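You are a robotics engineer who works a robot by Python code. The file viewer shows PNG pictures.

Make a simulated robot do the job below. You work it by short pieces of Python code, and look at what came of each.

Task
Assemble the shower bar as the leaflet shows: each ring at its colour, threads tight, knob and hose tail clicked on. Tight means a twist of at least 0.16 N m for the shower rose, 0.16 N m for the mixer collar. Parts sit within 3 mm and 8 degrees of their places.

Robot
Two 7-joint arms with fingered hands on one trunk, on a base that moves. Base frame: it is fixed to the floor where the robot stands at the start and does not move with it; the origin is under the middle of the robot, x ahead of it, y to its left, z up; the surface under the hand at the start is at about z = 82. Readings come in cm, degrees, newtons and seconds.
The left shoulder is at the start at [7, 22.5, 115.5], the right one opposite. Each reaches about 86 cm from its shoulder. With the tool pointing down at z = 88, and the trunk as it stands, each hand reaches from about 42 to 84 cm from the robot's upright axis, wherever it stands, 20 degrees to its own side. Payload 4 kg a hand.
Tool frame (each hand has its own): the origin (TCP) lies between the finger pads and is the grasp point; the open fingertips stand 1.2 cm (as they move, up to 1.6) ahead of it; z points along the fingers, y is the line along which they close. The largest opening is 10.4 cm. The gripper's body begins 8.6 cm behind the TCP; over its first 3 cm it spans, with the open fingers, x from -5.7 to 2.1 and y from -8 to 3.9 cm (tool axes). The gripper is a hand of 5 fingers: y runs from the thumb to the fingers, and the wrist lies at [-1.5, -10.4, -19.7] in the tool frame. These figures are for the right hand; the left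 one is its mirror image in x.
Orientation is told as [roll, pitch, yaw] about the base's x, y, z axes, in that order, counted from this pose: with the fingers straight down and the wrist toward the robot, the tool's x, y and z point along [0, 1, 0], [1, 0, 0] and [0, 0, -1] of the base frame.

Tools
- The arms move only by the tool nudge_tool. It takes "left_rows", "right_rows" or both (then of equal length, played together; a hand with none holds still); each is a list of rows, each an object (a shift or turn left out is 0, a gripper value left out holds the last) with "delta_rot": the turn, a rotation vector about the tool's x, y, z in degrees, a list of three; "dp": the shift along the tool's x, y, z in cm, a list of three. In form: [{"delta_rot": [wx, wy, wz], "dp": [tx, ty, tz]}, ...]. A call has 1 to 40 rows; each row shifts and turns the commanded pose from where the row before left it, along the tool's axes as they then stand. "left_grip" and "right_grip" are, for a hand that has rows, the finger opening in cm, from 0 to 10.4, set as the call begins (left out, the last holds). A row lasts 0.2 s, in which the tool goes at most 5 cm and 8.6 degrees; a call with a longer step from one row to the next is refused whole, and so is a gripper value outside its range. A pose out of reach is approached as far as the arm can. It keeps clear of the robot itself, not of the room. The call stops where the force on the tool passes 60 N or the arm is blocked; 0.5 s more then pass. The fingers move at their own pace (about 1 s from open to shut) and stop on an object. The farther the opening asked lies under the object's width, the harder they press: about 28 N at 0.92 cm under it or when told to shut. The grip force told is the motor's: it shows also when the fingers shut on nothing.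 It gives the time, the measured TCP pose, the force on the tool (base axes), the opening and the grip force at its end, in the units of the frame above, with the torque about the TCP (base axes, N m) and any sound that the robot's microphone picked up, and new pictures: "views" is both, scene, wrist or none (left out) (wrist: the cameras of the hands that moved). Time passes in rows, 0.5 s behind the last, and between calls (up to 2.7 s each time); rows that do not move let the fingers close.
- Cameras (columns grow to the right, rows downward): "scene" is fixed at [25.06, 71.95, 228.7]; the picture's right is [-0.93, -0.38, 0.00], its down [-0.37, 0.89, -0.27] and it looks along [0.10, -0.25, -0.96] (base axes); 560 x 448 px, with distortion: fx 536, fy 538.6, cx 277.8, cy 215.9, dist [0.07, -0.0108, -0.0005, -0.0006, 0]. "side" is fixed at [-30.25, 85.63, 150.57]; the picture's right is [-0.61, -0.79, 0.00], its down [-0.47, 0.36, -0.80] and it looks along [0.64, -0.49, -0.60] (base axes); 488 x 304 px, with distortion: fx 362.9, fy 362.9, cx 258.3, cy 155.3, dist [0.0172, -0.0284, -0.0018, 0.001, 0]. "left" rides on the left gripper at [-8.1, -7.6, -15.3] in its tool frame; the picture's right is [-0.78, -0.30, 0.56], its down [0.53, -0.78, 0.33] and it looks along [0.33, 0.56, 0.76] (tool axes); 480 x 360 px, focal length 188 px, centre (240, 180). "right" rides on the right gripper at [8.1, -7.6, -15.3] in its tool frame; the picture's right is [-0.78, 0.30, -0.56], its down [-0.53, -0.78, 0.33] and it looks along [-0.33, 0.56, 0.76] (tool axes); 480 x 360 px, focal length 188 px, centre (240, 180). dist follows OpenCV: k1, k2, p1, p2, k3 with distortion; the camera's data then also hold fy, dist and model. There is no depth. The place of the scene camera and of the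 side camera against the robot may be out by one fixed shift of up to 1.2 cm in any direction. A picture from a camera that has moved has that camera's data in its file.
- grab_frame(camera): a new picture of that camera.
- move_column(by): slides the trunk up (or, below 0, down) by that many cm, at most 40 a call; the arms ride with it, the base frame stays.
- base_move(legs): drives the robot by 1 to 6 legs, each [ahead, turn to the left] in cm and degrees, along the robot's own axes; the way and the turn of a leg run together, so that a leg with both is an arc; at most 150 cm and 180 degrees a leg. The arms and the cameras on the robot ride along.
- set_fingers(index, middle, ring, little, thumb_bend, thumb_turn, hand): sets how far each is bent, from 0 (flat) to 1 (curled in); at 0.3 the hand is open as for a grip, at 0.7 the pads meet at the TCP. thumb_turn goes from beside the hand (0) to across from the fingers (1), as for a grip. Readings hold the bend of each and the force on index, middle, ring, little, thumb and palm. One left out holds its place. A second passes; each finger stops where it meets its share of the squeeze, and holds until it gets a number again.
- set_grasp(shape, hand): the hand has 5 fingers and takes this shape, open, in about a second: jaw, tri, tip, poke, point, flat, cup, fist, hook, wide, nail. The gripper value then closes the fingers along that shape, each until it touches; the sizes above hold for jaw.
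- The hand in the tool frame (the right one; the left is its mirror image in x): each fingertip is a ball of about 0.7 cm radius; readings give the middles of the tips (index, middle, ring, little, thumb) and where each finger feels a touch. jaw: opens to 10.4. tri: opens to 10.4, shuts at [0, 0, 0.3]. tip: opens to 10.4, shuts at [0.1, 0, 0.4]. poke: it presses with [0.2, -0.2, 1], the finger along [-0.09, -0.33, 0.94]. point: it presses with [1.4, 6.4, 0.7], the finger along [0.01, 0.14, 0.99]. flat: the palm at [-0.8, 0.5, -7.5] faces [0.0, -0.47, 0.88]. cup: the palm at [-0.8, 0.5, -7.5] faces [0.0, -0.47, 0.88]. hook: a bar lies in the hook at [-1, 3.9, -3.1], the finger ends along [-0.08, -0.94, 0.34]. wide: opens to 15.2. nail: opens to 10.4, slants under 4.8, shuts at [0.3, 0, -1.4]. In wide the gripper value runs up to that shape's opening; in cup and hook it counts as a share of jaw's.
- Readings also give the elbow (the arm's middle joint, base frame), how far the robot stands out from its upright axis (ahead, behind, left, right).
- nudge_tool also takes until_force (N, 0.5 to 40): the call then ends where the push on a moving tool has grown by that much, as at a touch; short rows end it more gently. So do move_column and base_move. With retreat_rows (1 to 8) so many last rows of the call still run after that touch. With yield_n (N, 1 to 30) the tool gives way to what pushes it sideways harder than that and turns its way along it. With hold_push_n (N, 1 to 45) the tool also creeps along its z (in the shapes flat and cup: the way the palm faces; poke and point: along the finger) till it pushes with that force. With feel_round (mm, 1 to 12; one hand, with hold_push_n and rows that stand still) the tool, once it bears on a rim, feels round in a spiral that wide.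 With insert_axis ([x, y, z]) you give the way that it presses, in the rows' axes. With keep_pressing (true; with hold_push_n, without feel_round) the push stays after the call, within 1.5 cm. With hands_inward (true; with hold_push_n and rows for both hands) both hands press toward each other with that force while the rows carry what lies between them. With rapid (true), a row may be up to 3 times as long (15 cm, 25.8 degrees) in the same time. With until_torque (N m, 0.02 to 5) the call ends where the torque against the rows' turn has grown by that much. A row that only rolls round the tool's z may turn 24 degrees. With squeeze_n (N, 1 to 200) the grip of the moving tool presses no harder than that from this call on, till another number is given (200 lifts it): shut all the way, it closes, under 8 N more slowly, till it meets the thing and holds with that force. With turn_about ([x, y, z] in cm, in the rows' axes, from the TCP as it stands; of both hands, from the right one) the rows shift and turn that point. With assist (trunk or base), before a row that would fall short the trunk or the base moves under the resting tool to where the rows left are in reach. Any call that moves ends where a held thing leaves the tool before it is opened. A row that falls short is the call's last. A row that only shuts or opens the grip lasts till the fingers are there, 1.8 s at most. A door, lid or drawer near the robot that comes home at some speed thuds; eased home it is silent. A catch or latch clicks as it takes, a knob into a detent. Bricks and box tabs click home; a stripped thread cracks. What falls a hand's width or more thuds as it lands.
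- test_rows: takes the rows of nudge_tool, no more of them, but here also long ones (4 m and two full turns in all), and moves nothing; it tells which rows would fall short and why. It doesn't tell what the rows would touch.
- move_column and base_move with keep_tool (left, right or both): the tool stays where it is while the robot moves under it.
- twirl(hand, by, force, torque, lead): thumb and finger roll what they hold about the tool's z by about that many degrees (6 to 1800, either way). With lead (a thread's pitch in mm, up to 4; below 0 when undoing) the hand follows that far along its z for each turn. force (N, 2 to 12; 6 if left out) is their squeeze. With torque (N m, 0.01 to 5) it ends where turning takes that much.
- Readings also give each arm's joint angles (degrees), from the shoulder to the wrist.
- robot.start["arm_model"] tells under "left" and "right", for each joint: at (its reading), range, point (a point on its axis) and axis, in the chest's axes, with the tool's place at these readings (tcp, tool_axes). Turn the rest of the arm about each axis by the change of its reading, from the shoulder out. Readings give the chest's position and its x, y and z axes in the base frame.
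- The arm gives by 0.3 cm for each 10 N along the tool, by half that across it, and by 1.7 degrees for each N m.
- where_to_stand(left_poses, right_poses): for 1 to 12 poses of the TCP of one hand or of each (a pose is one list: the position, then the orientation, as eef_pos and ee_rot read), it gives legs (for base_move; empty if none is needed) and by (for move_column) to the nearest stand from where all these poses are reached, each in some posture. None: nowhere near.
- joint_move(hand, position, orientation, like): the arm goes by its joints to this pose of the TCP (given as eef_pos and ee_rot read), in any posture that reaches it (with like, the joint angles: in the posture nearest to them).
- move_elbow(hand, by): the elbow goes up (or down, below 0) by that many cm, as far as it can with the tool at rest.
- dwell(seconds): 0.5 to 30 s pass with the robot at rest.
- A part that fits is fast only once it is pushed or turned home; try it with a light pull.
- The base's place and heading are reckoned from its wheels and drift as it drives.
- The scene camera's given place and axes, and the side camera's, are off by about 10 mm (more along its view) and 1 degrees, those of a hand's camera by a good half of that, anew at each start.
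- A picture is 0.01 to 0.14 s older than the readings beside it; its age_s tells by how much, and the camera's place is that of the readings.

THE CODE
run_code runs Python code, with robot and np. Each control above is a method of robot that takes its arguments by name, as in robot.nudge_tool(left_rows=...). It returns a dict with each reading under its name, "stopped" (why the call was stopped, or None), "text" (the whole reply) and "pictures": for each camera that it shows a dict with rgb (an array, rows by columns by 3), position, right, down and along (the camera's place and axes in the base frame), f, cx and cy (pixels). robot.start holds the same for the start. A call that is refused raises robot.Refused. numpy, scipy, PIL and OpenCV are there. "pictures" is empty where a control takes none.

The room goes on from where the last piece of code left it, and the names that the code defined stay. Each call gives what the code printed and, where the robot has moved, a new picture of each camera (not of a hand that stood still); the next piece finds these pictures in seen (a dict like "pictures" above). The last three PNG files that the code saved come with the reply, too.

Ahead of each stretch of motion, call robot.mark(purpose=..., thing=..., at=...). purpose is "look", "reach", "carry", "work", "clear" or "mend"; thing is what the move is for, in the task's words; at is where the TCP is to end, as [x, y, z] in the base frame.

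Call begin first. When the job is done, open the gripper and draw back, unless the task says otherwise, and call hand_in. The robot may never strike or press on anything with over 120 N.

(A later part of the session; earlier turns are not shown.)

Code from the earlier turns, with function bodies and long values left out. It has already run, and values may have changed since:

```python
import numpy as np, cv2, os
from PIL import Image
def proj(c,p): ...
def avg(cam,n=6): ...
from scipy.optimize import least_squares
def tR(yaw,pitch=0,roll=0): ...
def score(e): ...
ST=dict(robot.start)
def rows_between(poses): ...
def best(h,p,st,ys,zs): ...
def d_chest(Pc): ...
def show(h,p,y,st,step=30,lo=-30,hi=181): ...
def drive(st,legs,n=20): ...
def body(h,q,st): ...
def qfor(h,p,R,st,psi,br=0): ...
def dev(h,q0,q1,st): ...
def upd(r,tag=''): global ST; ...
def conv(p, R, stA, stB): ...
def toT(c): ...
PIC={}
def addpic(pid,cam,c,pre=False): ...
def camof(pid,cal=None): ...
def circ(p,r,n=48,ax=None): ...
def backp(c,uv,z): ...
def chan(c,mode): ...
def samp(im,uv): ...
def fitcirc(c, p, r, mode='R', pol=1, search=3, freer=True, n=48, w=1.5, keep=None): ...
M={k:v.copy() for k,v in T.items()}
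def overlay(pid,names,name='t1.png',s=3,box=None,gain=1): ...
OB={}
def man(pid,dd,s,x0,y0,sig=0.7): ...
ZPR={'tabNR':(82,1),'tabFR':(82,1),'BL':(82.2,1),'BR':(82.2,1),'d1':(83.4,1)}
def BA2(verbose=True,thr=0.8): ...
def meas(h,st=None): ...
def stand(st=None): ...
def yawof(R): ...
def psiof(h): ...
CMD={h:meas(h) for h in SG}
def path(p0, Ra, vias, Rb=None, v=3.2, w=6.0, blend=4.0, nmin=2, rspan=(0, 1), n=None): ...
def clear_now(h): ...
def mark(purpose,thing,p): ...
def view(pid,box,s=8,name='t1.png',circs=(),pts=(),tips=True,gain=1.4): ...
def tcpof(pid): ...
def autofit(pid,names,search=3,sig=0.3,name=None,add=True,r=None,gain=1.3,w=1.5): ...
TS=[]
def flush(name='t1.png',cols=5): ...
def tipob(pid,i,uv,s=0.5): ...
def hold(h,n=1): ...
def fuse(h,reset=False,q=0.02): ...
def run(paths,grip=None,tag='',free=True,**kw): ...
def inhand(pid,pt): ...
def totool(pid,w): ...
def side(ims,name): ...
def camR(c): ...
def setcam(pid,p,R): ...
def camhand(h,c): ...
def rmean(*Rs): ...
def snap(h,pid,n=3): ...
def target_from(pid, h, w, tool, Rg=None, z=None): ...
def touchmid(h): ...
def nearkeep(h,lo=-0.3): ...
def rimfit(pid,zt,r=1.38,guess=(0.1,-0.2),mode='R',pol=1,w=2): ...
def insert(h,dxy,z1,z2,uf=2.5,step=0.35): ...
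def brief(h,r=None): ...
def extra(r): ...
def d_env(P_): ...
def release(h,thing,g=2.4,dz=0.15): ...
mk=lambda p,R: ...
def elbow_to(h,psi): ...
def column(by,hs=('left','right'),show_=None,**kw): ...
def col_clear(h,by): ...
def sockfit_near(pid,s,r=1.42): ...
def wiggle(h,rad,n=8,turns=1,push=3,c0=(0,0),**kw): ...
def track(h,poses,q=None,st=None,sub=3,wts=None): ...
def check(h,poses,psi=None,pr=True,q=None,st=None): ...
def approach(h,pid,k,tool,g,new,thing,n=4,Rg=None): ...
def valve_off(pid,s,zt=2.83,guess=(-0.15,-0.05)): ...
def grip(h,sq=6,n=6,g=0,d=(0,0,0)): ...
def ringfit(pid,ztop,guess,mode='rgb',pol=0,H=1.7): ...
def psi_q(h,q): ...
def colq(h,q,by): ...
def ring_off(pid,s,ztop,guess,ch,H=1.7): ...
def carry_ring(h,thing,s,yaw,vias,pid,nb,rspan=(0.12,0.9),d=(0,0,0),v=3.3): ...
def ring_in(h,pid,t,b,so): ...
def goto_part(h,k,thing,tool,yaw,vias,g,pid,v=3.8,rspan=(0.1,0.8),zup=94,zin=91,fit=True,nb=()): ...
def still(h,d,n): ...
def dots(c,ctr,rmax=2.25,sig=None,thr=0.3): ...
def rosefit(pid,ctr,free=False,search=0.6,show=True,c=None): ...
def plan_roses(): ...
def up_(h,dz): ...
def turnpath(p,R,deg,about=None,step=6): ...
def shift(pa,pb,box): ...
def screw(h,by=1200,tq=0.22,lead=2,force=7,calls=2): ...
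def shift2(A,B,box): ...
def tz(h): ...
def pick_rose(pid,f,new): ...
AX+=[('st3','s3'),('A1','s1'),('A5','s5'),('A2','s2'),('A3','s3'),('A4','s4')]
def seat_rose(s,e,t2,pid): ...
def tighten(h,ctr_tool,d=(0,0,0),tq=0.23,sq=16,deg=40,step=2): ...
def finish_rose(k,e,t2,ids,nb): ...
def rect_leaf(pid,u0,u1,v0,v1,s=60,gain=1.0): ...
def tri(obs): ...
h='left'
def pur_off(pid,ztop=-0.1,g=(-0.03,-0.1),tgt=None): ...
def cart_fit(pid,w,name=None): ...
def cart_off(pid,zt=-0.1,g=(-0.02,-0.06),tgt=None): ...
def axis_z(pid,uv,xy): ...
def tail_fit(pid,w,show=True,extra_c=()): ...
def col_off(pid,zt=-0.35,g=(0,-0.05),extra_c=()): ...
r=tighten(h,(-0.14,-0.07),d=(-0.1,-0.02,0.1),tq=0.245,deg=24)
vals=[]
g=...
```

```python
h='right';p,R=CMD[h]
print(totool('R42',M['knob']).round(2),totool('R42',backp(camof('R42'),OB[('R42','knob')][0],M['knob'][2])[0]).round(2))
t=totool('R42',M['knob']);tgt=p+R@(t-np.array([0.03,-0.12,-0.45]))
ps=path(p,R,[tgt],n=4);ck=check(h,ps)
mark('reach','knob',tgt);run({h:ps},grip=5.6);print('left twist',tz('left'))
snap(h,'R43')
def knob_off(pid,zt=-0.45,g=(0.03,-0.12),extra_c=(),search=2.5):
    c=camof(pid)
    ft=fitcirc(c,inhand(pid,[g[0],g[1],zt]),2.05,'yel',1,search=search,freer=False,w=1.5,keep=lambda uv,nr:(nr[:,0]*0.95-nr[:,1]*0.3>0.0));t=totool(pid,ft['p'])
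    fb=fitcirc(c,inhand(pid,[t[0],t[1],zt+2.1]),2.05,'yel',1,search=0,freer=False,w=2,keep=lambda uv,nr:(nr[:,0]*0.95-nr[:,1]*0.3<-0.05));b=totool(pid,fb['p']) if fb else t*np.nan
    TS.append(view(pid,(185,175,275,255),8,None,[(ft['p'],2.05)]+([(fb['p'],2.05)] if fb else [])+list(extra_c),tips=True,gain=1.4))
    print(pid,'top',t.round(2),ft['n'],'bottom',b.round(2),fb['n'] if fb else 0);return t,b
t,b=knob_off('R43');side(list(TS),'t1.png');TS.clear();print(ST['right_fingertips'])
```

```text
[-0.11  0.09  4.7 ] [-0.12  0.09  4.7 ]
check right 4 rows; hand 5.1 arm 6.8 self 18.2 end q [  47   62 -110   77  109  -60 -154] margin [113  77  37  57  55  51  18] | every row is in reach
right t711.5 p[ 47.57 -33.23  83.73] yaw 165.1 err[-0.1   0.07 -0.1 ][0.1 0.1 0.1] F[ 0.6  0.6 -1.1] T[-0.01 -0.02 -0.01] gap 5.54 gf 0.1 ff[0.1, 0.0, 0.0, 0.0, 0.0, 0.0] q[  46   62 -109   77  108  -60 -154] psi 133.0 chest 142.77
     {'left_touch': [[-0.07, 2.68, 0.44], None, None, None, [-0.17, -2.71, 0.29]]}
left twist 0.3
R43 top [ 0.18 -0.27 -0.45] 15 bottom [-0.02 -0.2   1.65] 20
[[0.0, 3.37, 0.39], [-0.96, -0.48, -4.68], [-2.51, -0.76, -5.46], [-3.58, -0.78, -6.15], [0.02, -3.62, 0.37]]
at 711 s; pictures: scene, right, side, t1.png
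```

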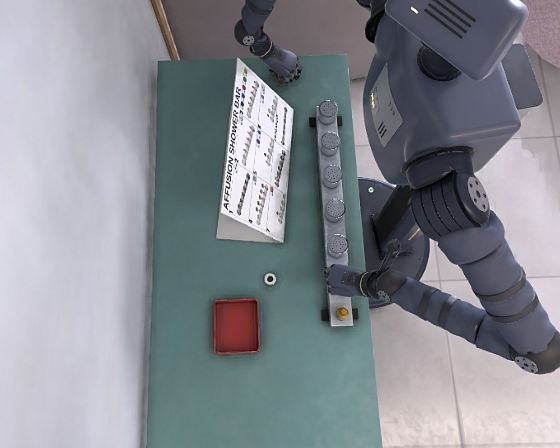

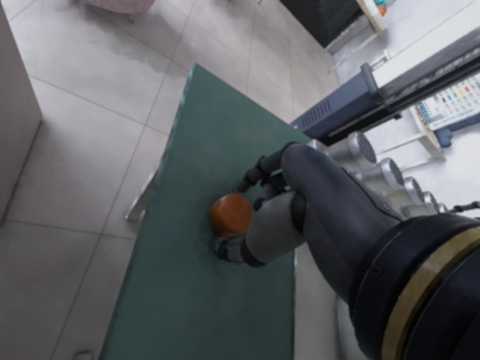

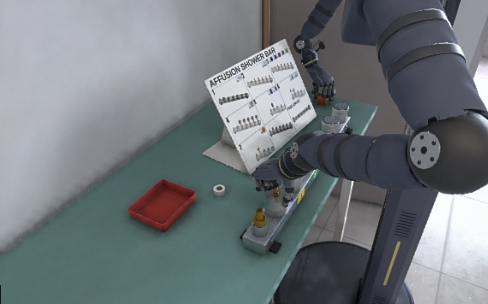

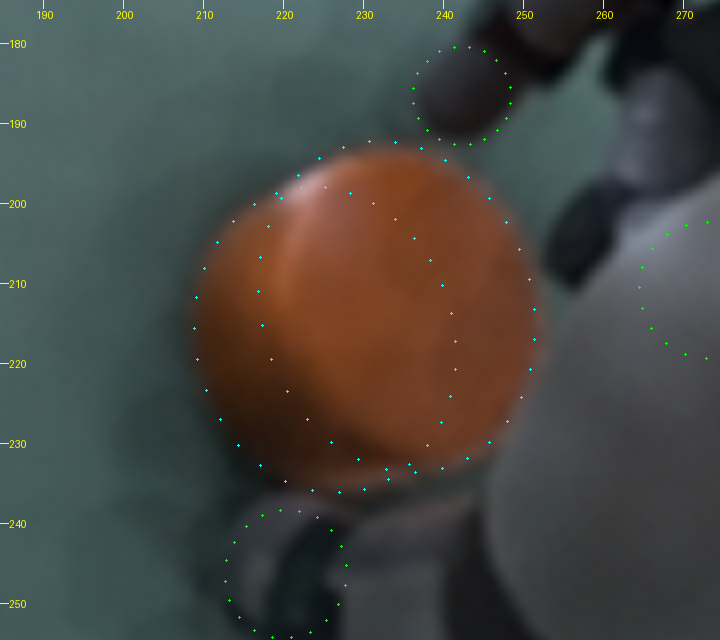

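```python
h='right'
grip(h,sq=10,n=4,d=(0.04,-0.1,0));print(ST.get('right_touch'),ST['right_fingertips'],'left twist',tz('left'))
snap(h,'R44')
def sil_fit(pid,x0,free=(0,1,2),mode='yel',show=True,keep=None,H=2.1):
    # convex silhouette of a cylinder held in the tool frame: x = (tx,ty,r,ztop,tiltx,tilty)
    c=camof(pid);im=chan(c,mode);p,R=tcpof(pid);x=np.array(x0,float);ang=np.radians(np.arange(0,360,6));N=np.c_[np.cos(ang),np.sin(ang)];th=np.linspace(0,2*np.pi,180,endpoint=False)
    def sup(x):
        P=np.r_[np.c_[x[0]+x[2]*np.cos(th),x[1]+x[2]*np.sin(th),0*th+x[3]],np.c_[x[0]+x[4]+x[2]*np.cos(th),x[1]+x[5]+x[2]*np.sin(th),0*th+x[3]+H]];uv=proj(c,P@R.T+p);d=uv@N.T;return uv[d.argmax(0)],d.max(0)
    for it in range(3):
        uv,d=sup(x);ss=np.arange(-2,2.01,0.1);q=uv[:,None]+ss[None,:,None]*N[:,None];g=(samp(im,q-0.7*N[:,None])-samp(im,q+0.7*N[:,None]))[...,0];j=g.argmax(1);ok=(j>0)&(j<len(ss)-1)&(g.max(1)>4)
        if keep is not None: ok&=keep(uv,N)
        e=d+ss[j]
        def f(y): xx=x.copy();xx[list(free)]=y;return (sup(xx)[1]-e)[ok]
        s=least_squares(f,x[list(free)],loss='cauchy',f_scale=0.25,diff_step=None);x[list(free)]=s.x
    if show: TS.append(view(pid,(190,175,270,255),8,None,[],list(sup(x)[0][ok]),tips=False,gain=1.4))
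    print(pid,x.round(3),ok.sum(),round(float(np.median(np.abs(f(s.x)))*1.5),2));return x
x43=sil_fit('R43',[0.08,-0.23,2.0,-0.5,0,0]);x44=sil_fit('R44',[0.04,-0.13,x43[2],-0.5,0,0]);sil_fit('R43',x43,free=(0,1,2,3),show=False);sil_fit('R42',[-0.12,0.09,2.0,4.7,0,0],show=False)
side(list(TS),'t1.png');TS.clear()
```

```text
right t712.8 p[ 47.71 -33.5   83.6 ] yaw 165.1 err[-0.   -0.16 -0.19][ 0.1 -0.1  0.1] F[-0.7  1.3  0.3] T[-0.   -0.01 -0.02] gap 3.38 gf 10.0 ff[7.3, 0.0, 0.0, 0.1, 7.4, 0.0] q[  46   62 -109   77  108  -60 -154] psi 133.0 chest 142.76
     {'left_touch': [[0.06, 2.65, 0.39], None, None, None, [0.02, -2.71, 0.33]], 'right_touch': [[0.02, 1.95, 0.36], None, None, None, [0.07, -2.18, 0.39]]}
[[0.02, 1.95, 0.36], None, None, None, [0.07, -2.18, 0.39]] [[-0.05, 2.19, 0.44], [-0.91, -0.31, -4.87], [-2.55, -0.72, -5.66], [-3.65, -0.85, -6.43], [0.02, -2.62, 0.22]] left twist 0.29
R43 [ 0.081 -0.253  1.964 -0.5    0.     0.   ] 60 0.24
R44 [ 0.051 -0.127  1.973 -0.5    0.     0.   ] 52 0.22
R43 [-0.051 -0.124  2.005 -0.229  0.     0.   ] 60 0.16
R42 [-0.084  0.057  1.99   4.7    0.     0.   ] 58 0.15
at 713 s; pictures: scene, right, side, t1.png
```

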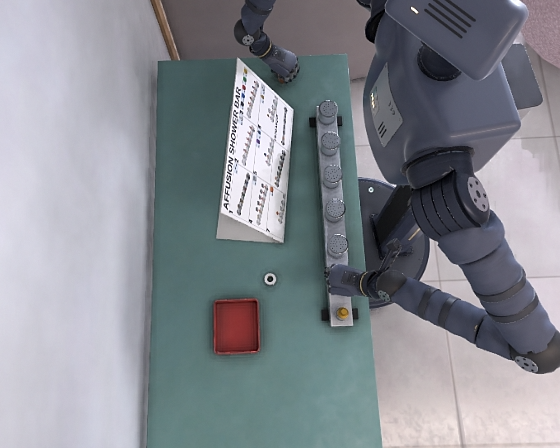

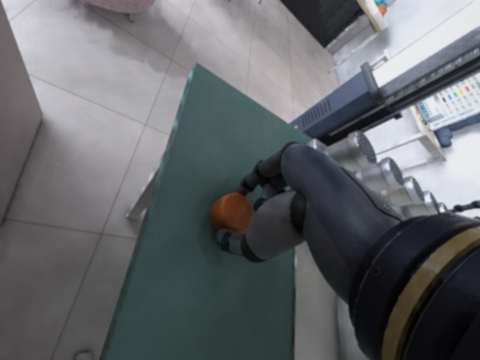

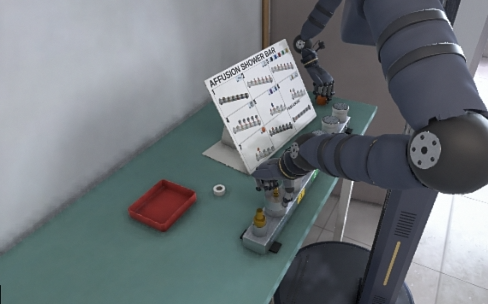

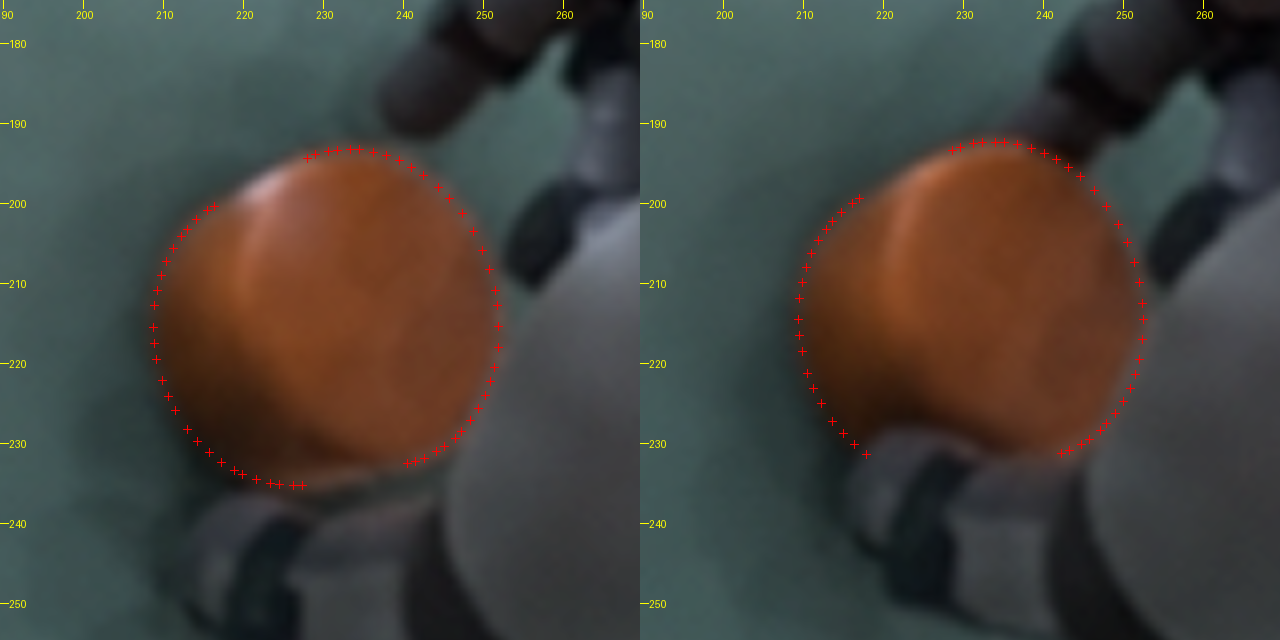

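```python
pl,Rl=CMD['left'];pr,Rr=CMD['right'];st=stand()
c70=camof('L71');pt,Rt=tcpof('L71')
def cam_at(p,R):
    D=R@Rt.T;c=dict(c70);c['position']=p+D@(c70['position']-pt)
    for k in('right','down','along'): c[k]=D@c70[k]
    return c
res={}
for yaw in [90,100,110,120]:
    Rg=tR(yaw);tgt=np.r_[M['mix'][:2],96.2]-Rg@np.array([0.05,-0.13,0])
    ps=path(pr,Rr,[np.r_[pr[:2],92],[39.5,-24,97],[37,0,97.5],np.r_[tgt[:2]+[0.2,-0.5],97.5],tgt],Rg,v=3.8,rspan=(0.1,0.9),blend=4);ck=check('right',ps);c2=check('right',path(tgt,Rg,[tgt-[0,0,3.2]]),q=ck[3]);res[yaw]=(ps,ck[3],c2[3])
for P_,yaw in [((42,53,95),-5),((45,52,95),-20),((42,55,95),10),((48,50,94),-30)]:
    Rg=tR(yaw);ps=path(pl,Rl,[np.r_[pl[:2],95.8],[41,40,96],P_],Rg,v=3.2,blend=3);ck=check('left',ps);Pl,rl,_,_=body('left',ck[3],st)
    Pr,rr,_,_=body('right',res[110][2],st);d=np.linalg.norm(Pl[:,None]-Pr[None],axis=2)-rl[:,None]-rr[None]
    print(P_,yaw,'arm gap',d.min().round(1),'spigot px',proj(cam_at(np.array(P_,float),Rg),np.r_[M['mix'][:2],93]).round())
```

```text
check right 23 rows; hand 5.2 arm 6.8 self 1.5 end q [ 25  -5 -89  93  18 -62  13] margin [91 18 37 14 56 49 18] | every row is in reach
check right 2 rows; hand 20.4 arm 14.7 self 1.5 end q [ 24  -5 -90  88  17 -57  12] margin [ 90  18  57  51 146  53 159] | not tested
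check right 23 rows; hand 5.2 arm 6.8 self 1.6 end q [ 31  -5 -91  91  29 -59   3] margin [97 18 37 15 56 49 18] | every row is in reach
check right 2 rows; hand 19.9 arm 13.2 self 1.5 end q [ 29  -5 -92  86  28 -54   2] margin [ 95  18  55  53 135  56 169] | not tested
check right 23 rows; hand 5.2 arm 6.8 self 1.7 end q [ 36  -6 -93  89  40 -56  -7] margin [102  17  37  16  56  49  18] | every row is in reach
check right 2 rows; hand 19.5 arm 12.2 self 1.5 end q [ 34  -6 -94  84  40 -51 -10] margin [100  17  53  55 124  59 162] | not tested
check right 23 rows; hand 5.2 arm 6.8 self 1.7 end q [ 40  -8 -95  86  52 -54 -19] margin [106  15  37  16  56  49  18] | every row is in reach
check right 2 rows; hand 18.9 arm 11.7 self 1.4 end q [ 38  -8 -96  80  52 -50 -23] margin [104  15  51  58 112  61 149] | not tested
check left 11 rows; hand 17.2 arm 35.1 self 13.4 end q [-61  76   9 110  23 -11  43] margin [  5  71 128  11 141  84 129] | every row is in reach
(42, 53, 95) -5 arm gap 8.7 spigot px [646. 112.]
check left 11 rows; hand 17.2 arm 35.1 self 13.8 end q [ 24  88 -80 105  63   0   3] margin [ 14  59  67  12 101  85 136] | every row is in reach
(45, 52, 95) -20 arm gap 9.8 spigot px [596.  77.]
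check left 12 rows; hand 17.2 arm 35.1 self 13.2 end q [-56  66  11 111  22 -22  46] margin [ 10  74 128  11 142  82 126] | every row is in reach
(42, 55, 95) 10 arm gap 8.3 spigot px [908. 218.]
check left 11 rows; hand 17.2 arm 35.1 self 14.0 end q [  9  81 -58 100 109 -12 -53] margin [ 14  64  86  12  55  86 119] | every row is in reach
(48, 50, 94) -30 arm gap 9.1 spigot px [602.  61.]
at 713 s; pictures: scene, side
```

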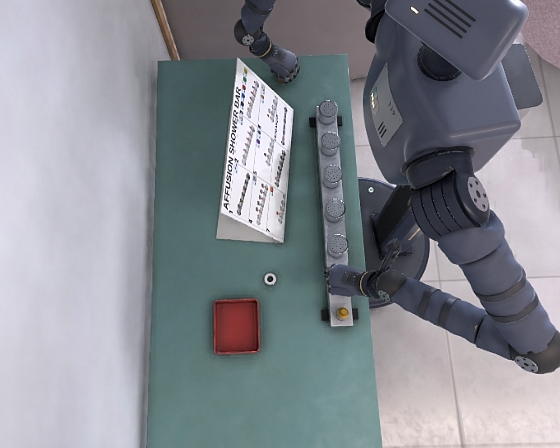

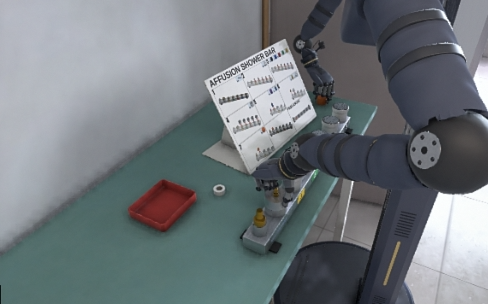

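```python
pl,Rl=CMD['left']
mark('clear','mixer collar',np.array([41,55,96.]))
run({'left':[(pl,Rl),(pl,Rl),(pl+[0,0,0.15],Rl),(pl+[0,0,1.5],Rl),(pl+[0,0,3.2],Rl)]},grip=7.2)
pl,Rl=CMD['left'];pr,Rr=CMD['right']
Rg=tR(100);tgt=np.r_[M['mix'][:2],96.0]-Rg@np.array([0.05,-0.13,0])
psr=path(pr,Rr,[np.r_[pr[:2],92],[39.5,-24,97],[37,0,97.5],np.r_[tgt[:2]+[0.2,-0.5],97.3],tgt],Rg,v=3.8,rspan=(0.1,0.9),blend=4)
psl=path(pl,Rl,[np.r_[pl[:2]+[0.3,0.3],96.2],[39.5,41,96.5],[41,56,96]],tR(15),v=3.2,blend=3);psl=psl+[psl[-1]]*(len(psr)-len(psl))
c1=check('left',psl);c2=check('right',psr)
Ql=track('left',psl);Qr=track('right',psr);gap=[]
for ql,qr in zip(Ql,Qr):
    Pl,rl,_,_=body('left',ql,stand());Pr,rr,_,_=body('right',qr,stand());gap.append((np.linalg.norm(Pl[:,None]-Pr[None],axis=2)-rl[:,None]-rr[None]).min())
print('gap',round(min(gap),1),[q[0].round(1).tolist() for q in psr[:9]])
if c1[2] and c2[2] and min(gap)>4:
    mark('carry','knob',tgt);run({'left':psl,'right':psr})
    snap('right','R45');x45=sil_fit('R45',x44,free=(0,1),keep=lambda uv,N:~((N[:,1]>0.6)&(N[:,0]<0.5)))
    side(list(TS),'t2.png');TS.clear()
    view('R45',(140,130,340,330),5,'t1.png',[(np.r_[M['mix'][:2],90.94],2.81),(np.r_[M['mix'][:2],93.0],0.43),(M['A5'],2.5),(np.r_[M['inlet'][:2],93.1],0.69)],tips=False,gain=1.2)
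```

```text
left t714.8 p[34.97 32.11 93.82] yaw -21.2 err[-0.07 -0.07  0.11][ 0.  -0.  -0.4] F[ 0.  -0.9 -0.3] T[0.01 0.   0.02] gap 7.16 gf 0.0 ff[0.1, 0.0, 0.0, 0.0, 0.0, 0.0] q[-51  55 -16 130  -1 -29  30] psi 108.0 chest 142.76
     {'right_touch': [[0.05, 1.94, 0.34], None, None, None, [-0.01, -2.09, 0.38]]}
check left 23 rows; hand 18.6 arm 36.6 self 13.1 end q [-61  63  17 113  21 -24  49] margin [  5  78 130  10 143  83 123] | every row is in reach
check right 23 rows; hand 5.2 arm 6.8 self 1.6 end q [ 30  -5 -91  91  29 -58   3] margin [96 18 37 15 56 49 18] | every row is in reach
gap 7.8 [[47.7, -33.4, 83.7], [47.7, -33.4, 85.0], [47.7, -33.4, 87.4], [47.2, -32.8, 91.0], [45.4, -30.8, 93.4], [43.2, -28.2, 94.8], [41.0, -25.6, 96.1], [39.5, -22.3, 96.9], [38.9, -18.7, 97.1]]
left t719.8 p[41.14 55.93 95.97] yaw 14.8 err[ 0.14 -0.07 -0.03][-0.2 -0.1 -0.2] F[ 0.1 -0.6 -0.1] T[-0.02 -0.    0.02] gap 7.16 gf 0.0 ff[0.0, 0.0, 0.0, 0.0, 0.0, 0.1] q[-61  63  17 113  22 -24  49] psi 109.0 chest 142.79
right t719.8 p[34.94 32.18 95.86] yaw 99.9 err[-0.06 -0.05 -0.14][-0.   0.2 -0.1] F[ 0.8  1.1 -1. ] T[-0.01  0.03  0.02] gap 3.24 gf 10.2 ff[9.2, 0.0, 0.0, 0.1, 9.2, 0.1] q[ 31  -5 -91  91  29 -58   4] psi 39.0 chest 142.79
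     {'right_touch': [[0.02, 1.92, 0.35], None, None, None, [0.0, -2.12, 0.38]]}
R45 [ 0.013 -0.145  1.973 -0.5    0.     0.   ] 44 0.33
at 720 s; pictures: scene, right, left, side, t2.png, t1.png
```

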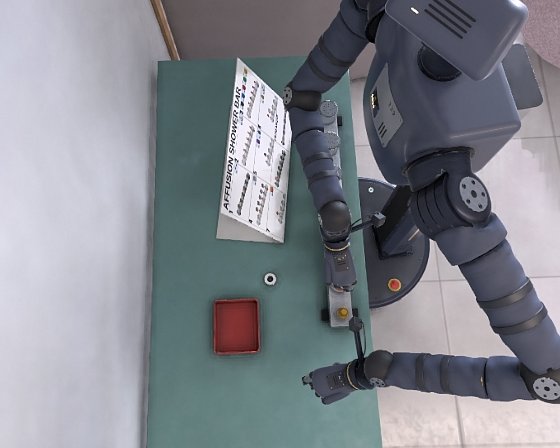

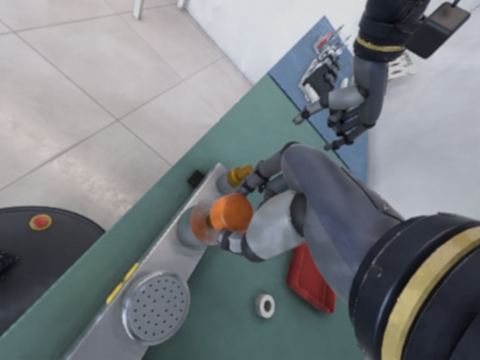

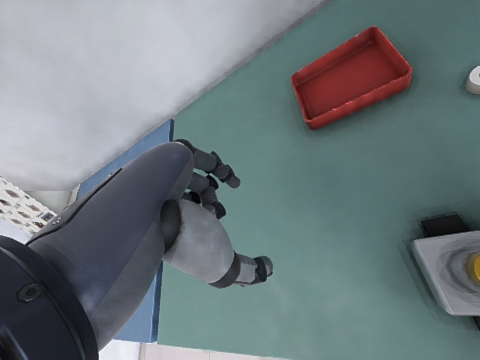

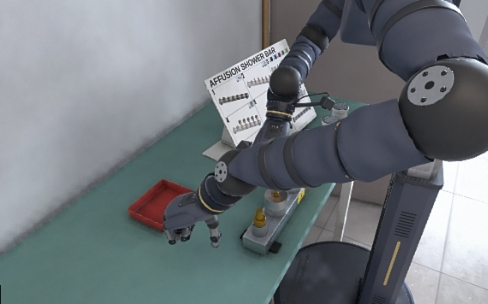

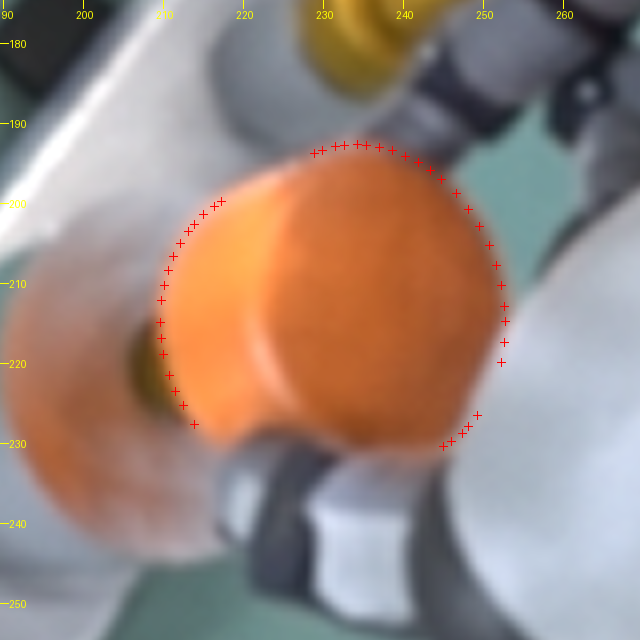

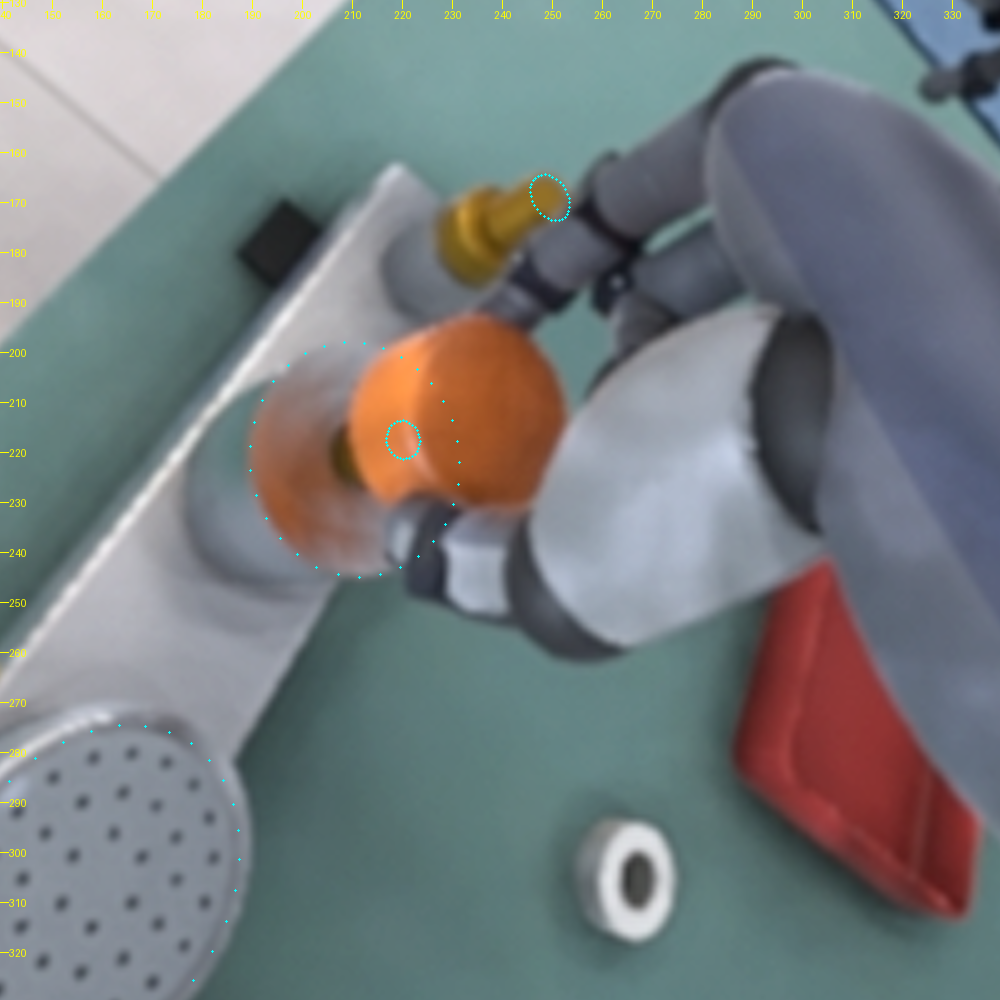

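```python
h='right'
ff=rosefit('R45',M['A5'],free='z');OB[('R45','A5')]=(ff['uv'],0.2)
M['colt']=np.r_[M['mix'][:2],90.94];AX.append(('colt','mix'));ZPR['colt']=(90.94,0.05)
fc=fitcirc(camof('R45'),M['colt'],2.81,'rgb',0,search=0,freer=False,w=1.8,n=72,keep=lambda uv,nr:(uv[:,0]<216)&(uv[:,1]>205));print(fc['p'].round(2),fc['n'],fc['rms']);OB[('R45','colt')]=(fc['uv'],0.25)
for pid in ['L70','L71']:
    ft=fitcirc(camof(pid),M['colt'],2.81,'rgb',0,search=1.5,freer=False,w=1.5,keep=lambda uv,nr:(np.abs(nr[:,1])<0.85));print(pid,ft['p'].round(2),ft['n'])
    if pid=='L70': OB[(pid,'colt')]=(ft['uv'],0.3)
BA2(verbose=False)
so=totool('R45',np.r_[M['mix'][:2],93]);so2=totool('R45',backp(camof('R45'),fc['uv'],M['colt'][2])[0]);print('stem in tool',so.round(2),so2.round(2),tcpof('R45')[0].round(2),CMD[h][0].round(2),tcpof('R45')[1][:,2].round(3))
x45=sil_fit('R45',x44,free=(0,1),keep=lambda uv,N:~((N[:,1]>0.2)),show=False);print(shift2(camof('R44')['rgb'],camof('R45')['rgb'],(232,190,256,215)))
TS.clear()
view('R45',(170,185,260,255),11,'t1.png',[(M['colt'],2.81),(M['colt'],0.8)],tips=False,gain=1.2)
```

```text
R45 rose [35.1  22.63 91.3 ] phase 55.1 tilt [0. 0.] n 36 rms 0.07
[34.94 32.13 90.94] 26 0.40775879891703104
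L70 [34.99 32.08 90.94] 19
L71 [34.98 32.07 90.94] 18
stem in tool [ 0.05 -0.07  2.93] [ 0.04 -0.07  4.98] [35.01 32.18 95.93] [34.95 32.19 95.88] [-0.001 -0.001 -1.   ]
R45 [-0.    -0.144  1.973 -0.5    0.     0.   ] 33 0.17
(array([0.64, 0.09]), 0.522)
at 720 s; pictures: t1.png
```

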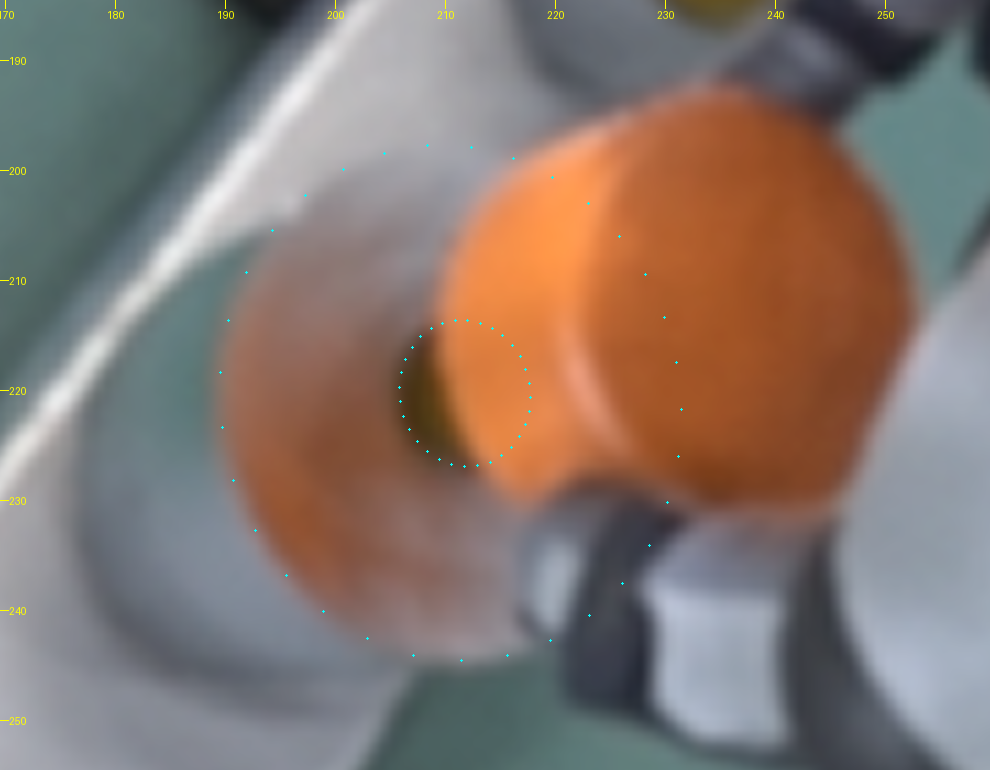

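```python
mark('carry','knob',np.r_[CMD[h][0][:2],93.5])
r=insert(h,(0.04,0.06),94.9,93.1,uf=3,step=0.2);print(r.get('heard'))
snap(h,'R46');x46=sil_fit('R46',x44,free=(0,1),keep=lambda uv,N:~((N[:,1]>0.2)),show=False)
ff=rosefit('R46',M['A5'],free='z',show=False);OB[('R46','A5')]=(ff['uv'],0.2)
view('R46',(170,175,270,255),10,'t1.png',[(M['colt'],2.81)],tips=False,gain=1.2)
sd_=avg('side',6);Image.fromarray(np.clip(sd_['rgb'][165:240,235:320]*1.3,0,255).astype(np.uint8)).resize((850,750),Image.BICUBIC).save('t2.png')
```

```text
right t722.9 p[34.89 32.15 93.56] yaw 99.9 err[-0.01 -0.09  0.46][-0.1  0.  -0. ] F[-0.6 -0.5  1.2] T[-0.12 -0.02  0.03] gap 3.21 gf 9.4 ff[9.6, 0.0, 0.0, 0.0, 10.2, 0.0] q[ 30  -5 -92  88  28 -54   3] psi 39.0 chest 142.78
    stopped in row 12 (right hand): the force on the tool changed by as much as was asked; the commanded pose now lies on the row's line, as far along as  {'right_touch': [[-0.03, 1.85, 0.26], None, None, None, [-0.02, -2.05, 0.27]], 'heard': 'snap'}
snap
R46 [-0.018 -0.105  1.973 -0.5    0.     0.   ] 33 0.16
R46 rose [35.1  22.55 91.37] phase 55.2 tilt [0. 0.] n 36 rms 0.09
at 723 s; pictures: scene, right, side, t1.png, t2.png
```

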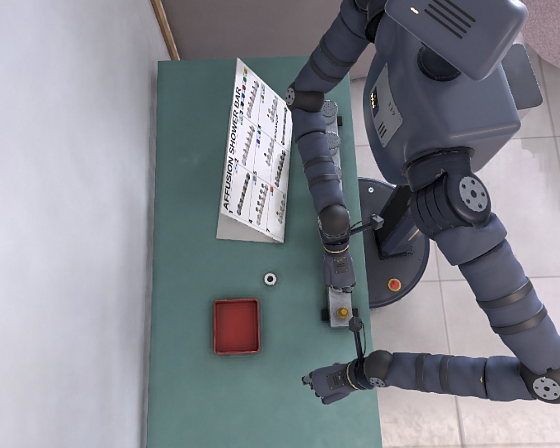

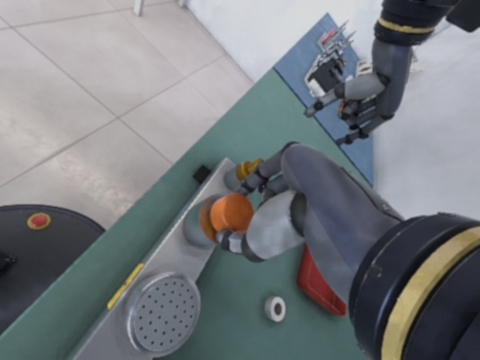

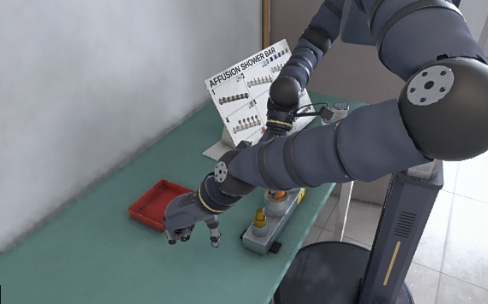

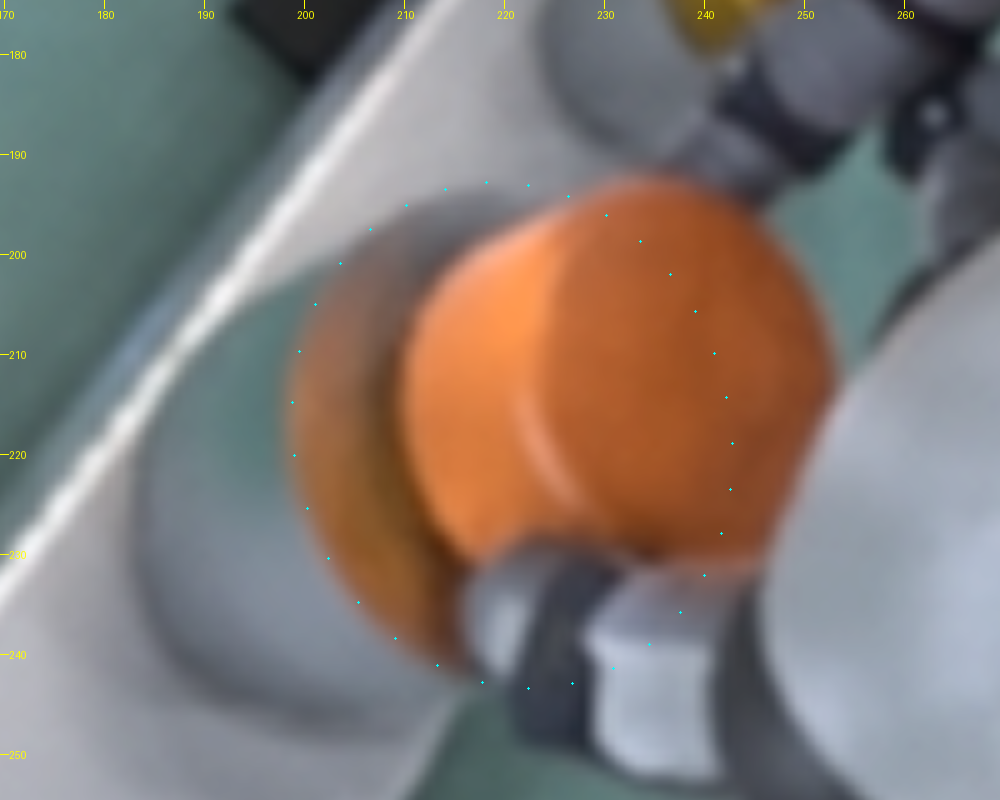

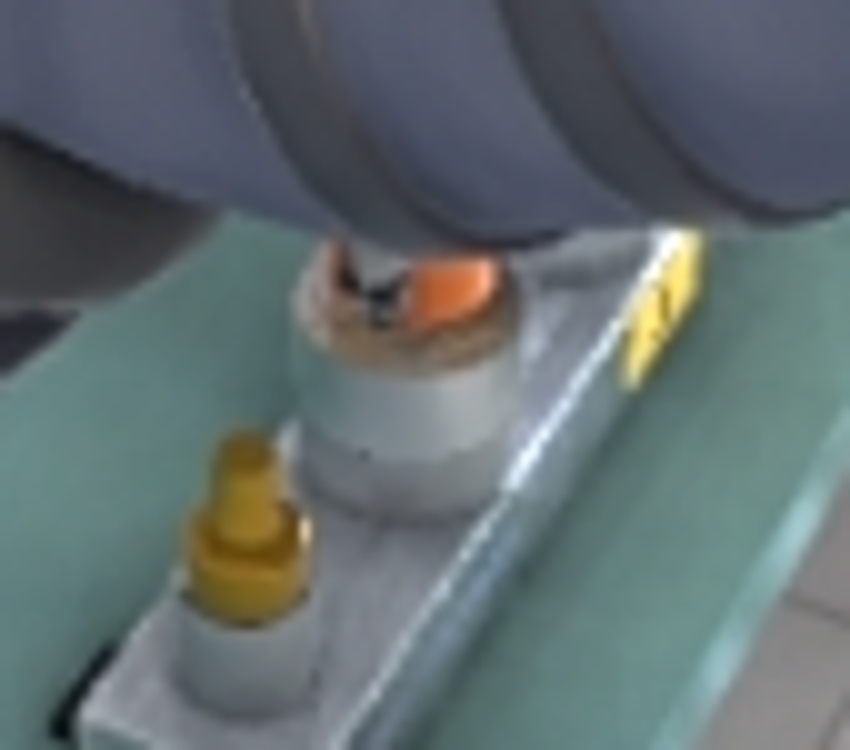

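```python
mark('work','knob',CMD[h][0])
p,R=CMD[h]
r=run({h:[(p,R)]+[(p-[0,0,d],R) for d in (0.12,0.24,0.36,0.48)]},until_force=6);print(r.get('heard'))
p1,R=CMD[h]
r=run({h:[(p1,R)]+[(p1+[0,0,d],R) for d in (0.15,0.27,0.36,0.42,0.42,0.42)]},until_force=9);print(r.get('heard'),r.get('right_mean force'))
snap(h,'R47');x47=sil_fit('R47',x44,free=(0,1),keep=lambda uv,N:~((N[:,1]>0.2)),show=False)
print(shift2(camof('R46')['rgb'],camof('R47')['rgb'],(215,190,256,228)),shift2(camof('R46')['rgb'],camof('R47')['rgb'],(180,200,206,250)))
```

```text
right t724.0 p[34.99 32.34 93.27] yaw 99.9 err[0.1  0.2  0.19][ 0.3 -0.  -0. ] F[-1.6 -0.9  5.1] T[-0.04 -0.02  0.  ] gap 3.22 gf 9.9 ff[8.6, 0.0, 0.0, 0.0, 9.6, 0.1] q[ 30  -5 -92  87  28 -54   2] psi 39.0 chest 142.79
     {'right_touch': [[-0.03, 1.79, 0.24], None, None, None, [-0.01, -2.09, 0.15]]}
None
right t725.3 p[34.95 32.27 93.43] yaw 99.9 err[ 0.01  0.03 -0.17][ 0.1 -0.  -0. ] F[ 0.7 -0.7 -1.1] T[-0.03 -0.01 -0.03] gap 3.23 gf 9.9 ff[9.8, 0.0, 0.0, 0.1, 9.4, 0.0] q[ 30  -5 -92  87  28 -54   2] psi 39.0 chest 142.65
     {'right_touch': [[0.05, 1.9, 0.3], None, None, None, [-0.04, -2.03, 0.19]]}
None [-0.03, -0.5, -0.67]
R47 [-0.042 -0.055  1.973 -0.5    0.     0.   ] 33 0.16
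(array([ 0.31, -0.19]), 0.992) (array([-0.12,  0.33]), 0.994)
at 725 s; pictures: scene, side
```

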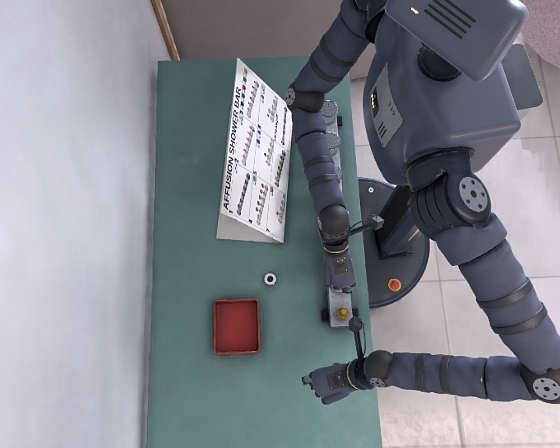

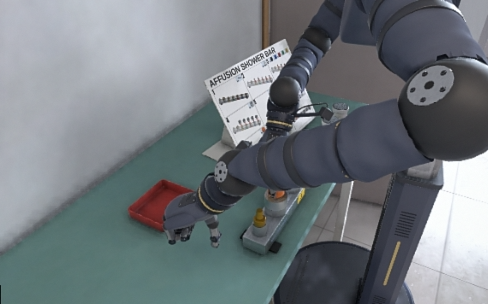

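```python
p1,R=CMD[h]
r=run({h:[(p1,R)]+[(p1+[0,0,d],R) for d in (0.12,0.24,0.34,0.42,0.42,0.42)]},until_force=7);print(r.get('heard'),r.get('right_mean force'))
snap(h,'R48');x48=sil_fit('R48',x44,free=(0,1),keep=lambda uv,N:~((N[:,1]>0.2)),show=False)
print(shift2(camof('R47')['rgb'],camof('R48')['rgb'],(215,190,256,228)),shift2(camof('R47')['rgb'],camof('R48')['rgb'],(180,200,206,250)))
```

```text
right t726.7 p[34.95 32.18 93.67] yaw 99.9 err[ 0.   -0.08 -0.29][-0.1 -0.   0. ] F[-0.5 -0.8 -3.7] T[-0.02  0.01  0.02] gap 3.17 gf 9.8 ff[9.5, 0.0, 0.1, 0.0, 9.6, 0.1] q[ 30  -5 -92  88  28 -55   3] psi 39.0 chest 142.65
     {'right_touch': [[0.0, 1.82, 0.33], None, None, None, [-0.02, -2.07, 0.27]]}
None [-0.95, -0.61, -4.51]
R48 [ 0.008 -0.088  1.973 -0.5    0.     0.   ] 33 0.16
(array([-0.38,  0.28]), 0.994) (array([-0.44,  0.24]), 0.992)
at 727 s; pictures: scene, side
```

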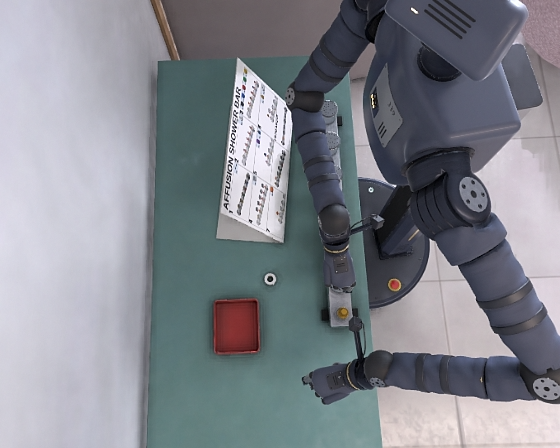

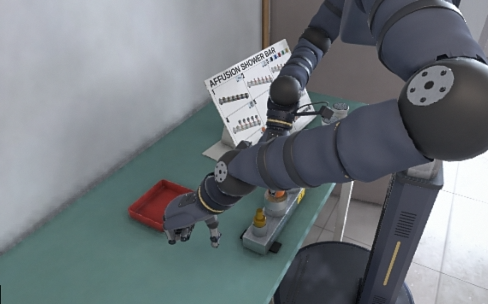

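```python
p,R=CMD[h];end=np.array([36.5,14,103.5])
ps=path(p,R,[np.r_[p[:2],99],end],tR(100),v=3.2,blend=3);ck=check(h,ps)
print([q[0].round(1).tolist() for q in ps])
if ck[2] and ck[0]>3 and ck[1]>3:
    mark('clear','knob',end)
    run({h:[(p,R),(p-[0,0,0.25],R),(p-[0,0,0.25],R)]},grip=6.5)
    p,R=CMD[h];r=run({h:path(p,R,[np.r_[p[:2],99],end],tR(100),v=3.2,blend=3)},grip=8);print(r.get('heard'))
    snap(h,'R49',n=5)
    Image.fromarray(np.clip(camof('R49')['rgb'],0,255).astype(np.uint8)).resize((1200,900),Image.LANCZOS).save('t1.png')
    sc3=avg('scene',5);A=PIC['scene']['c']['rgb']
    side([Image.fromarray(np.clip(x[40:420,140:390],0,255).astype(np.uint8)).resize((625,950),Image.LANCZOS) for x in (A,sc3['rgb'])],'t2.png')
```

```text
check right 10 rows; hand 19.5 arm 10.1 self 1.6 end q [ 34  26 -88 132  31 -67   7] margin [ 96  18  55  12 133  47 164] | every row is in reach
[[34.9, 32.2, 93.9], [34.9, 32.2, 94.8], [35.0, 32.2, 96.8], [35.1, 30.7, 99.1], [35.3, 28.0, 100.0], [35.5, 25.2, 100.7], [35.8, 22.4, 101.4], [36.0, 19.6, 102.1], [36.3, 16.8, 102.8], [36.4, 14.9, 103.3], [36.5, 14.0, 103.5]]
right t727.7 p[35.03 32.24 93.56] yaw 99.9 err[ 0.08  0.01 -0.07][ 0.1 -0.  -0. ] F[ 0.5 -0.4 -0.4] T[ 0.03  0.01 -0.01] gap 6.41 gf 0.0 ff[0.0, 0.1, 0.1, 0.0, 0.0, 0.0] q[ 30  -5 -92  88  28 -54   3] psi 39.0 chest 142.66
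right t730.1 p[ 36.51  13.94 103.42] yaw 100.2 err[ 0.01 -0.06 -0.08][-0.1 -0.   0.2] F[-0.5 -0.1 -0.3] T[-0.03 -0.01 -0.05] gap 8.43 gf 0.1 ff[0.0, 0.0, 0.0, 0.0, 0.0, 0.0] q[ 34  26 -88 132  32 -67   7] psi 49.0 chest 142.69
None
at 730 s; pictures: scene, right, side, t1.png, t2.png
```

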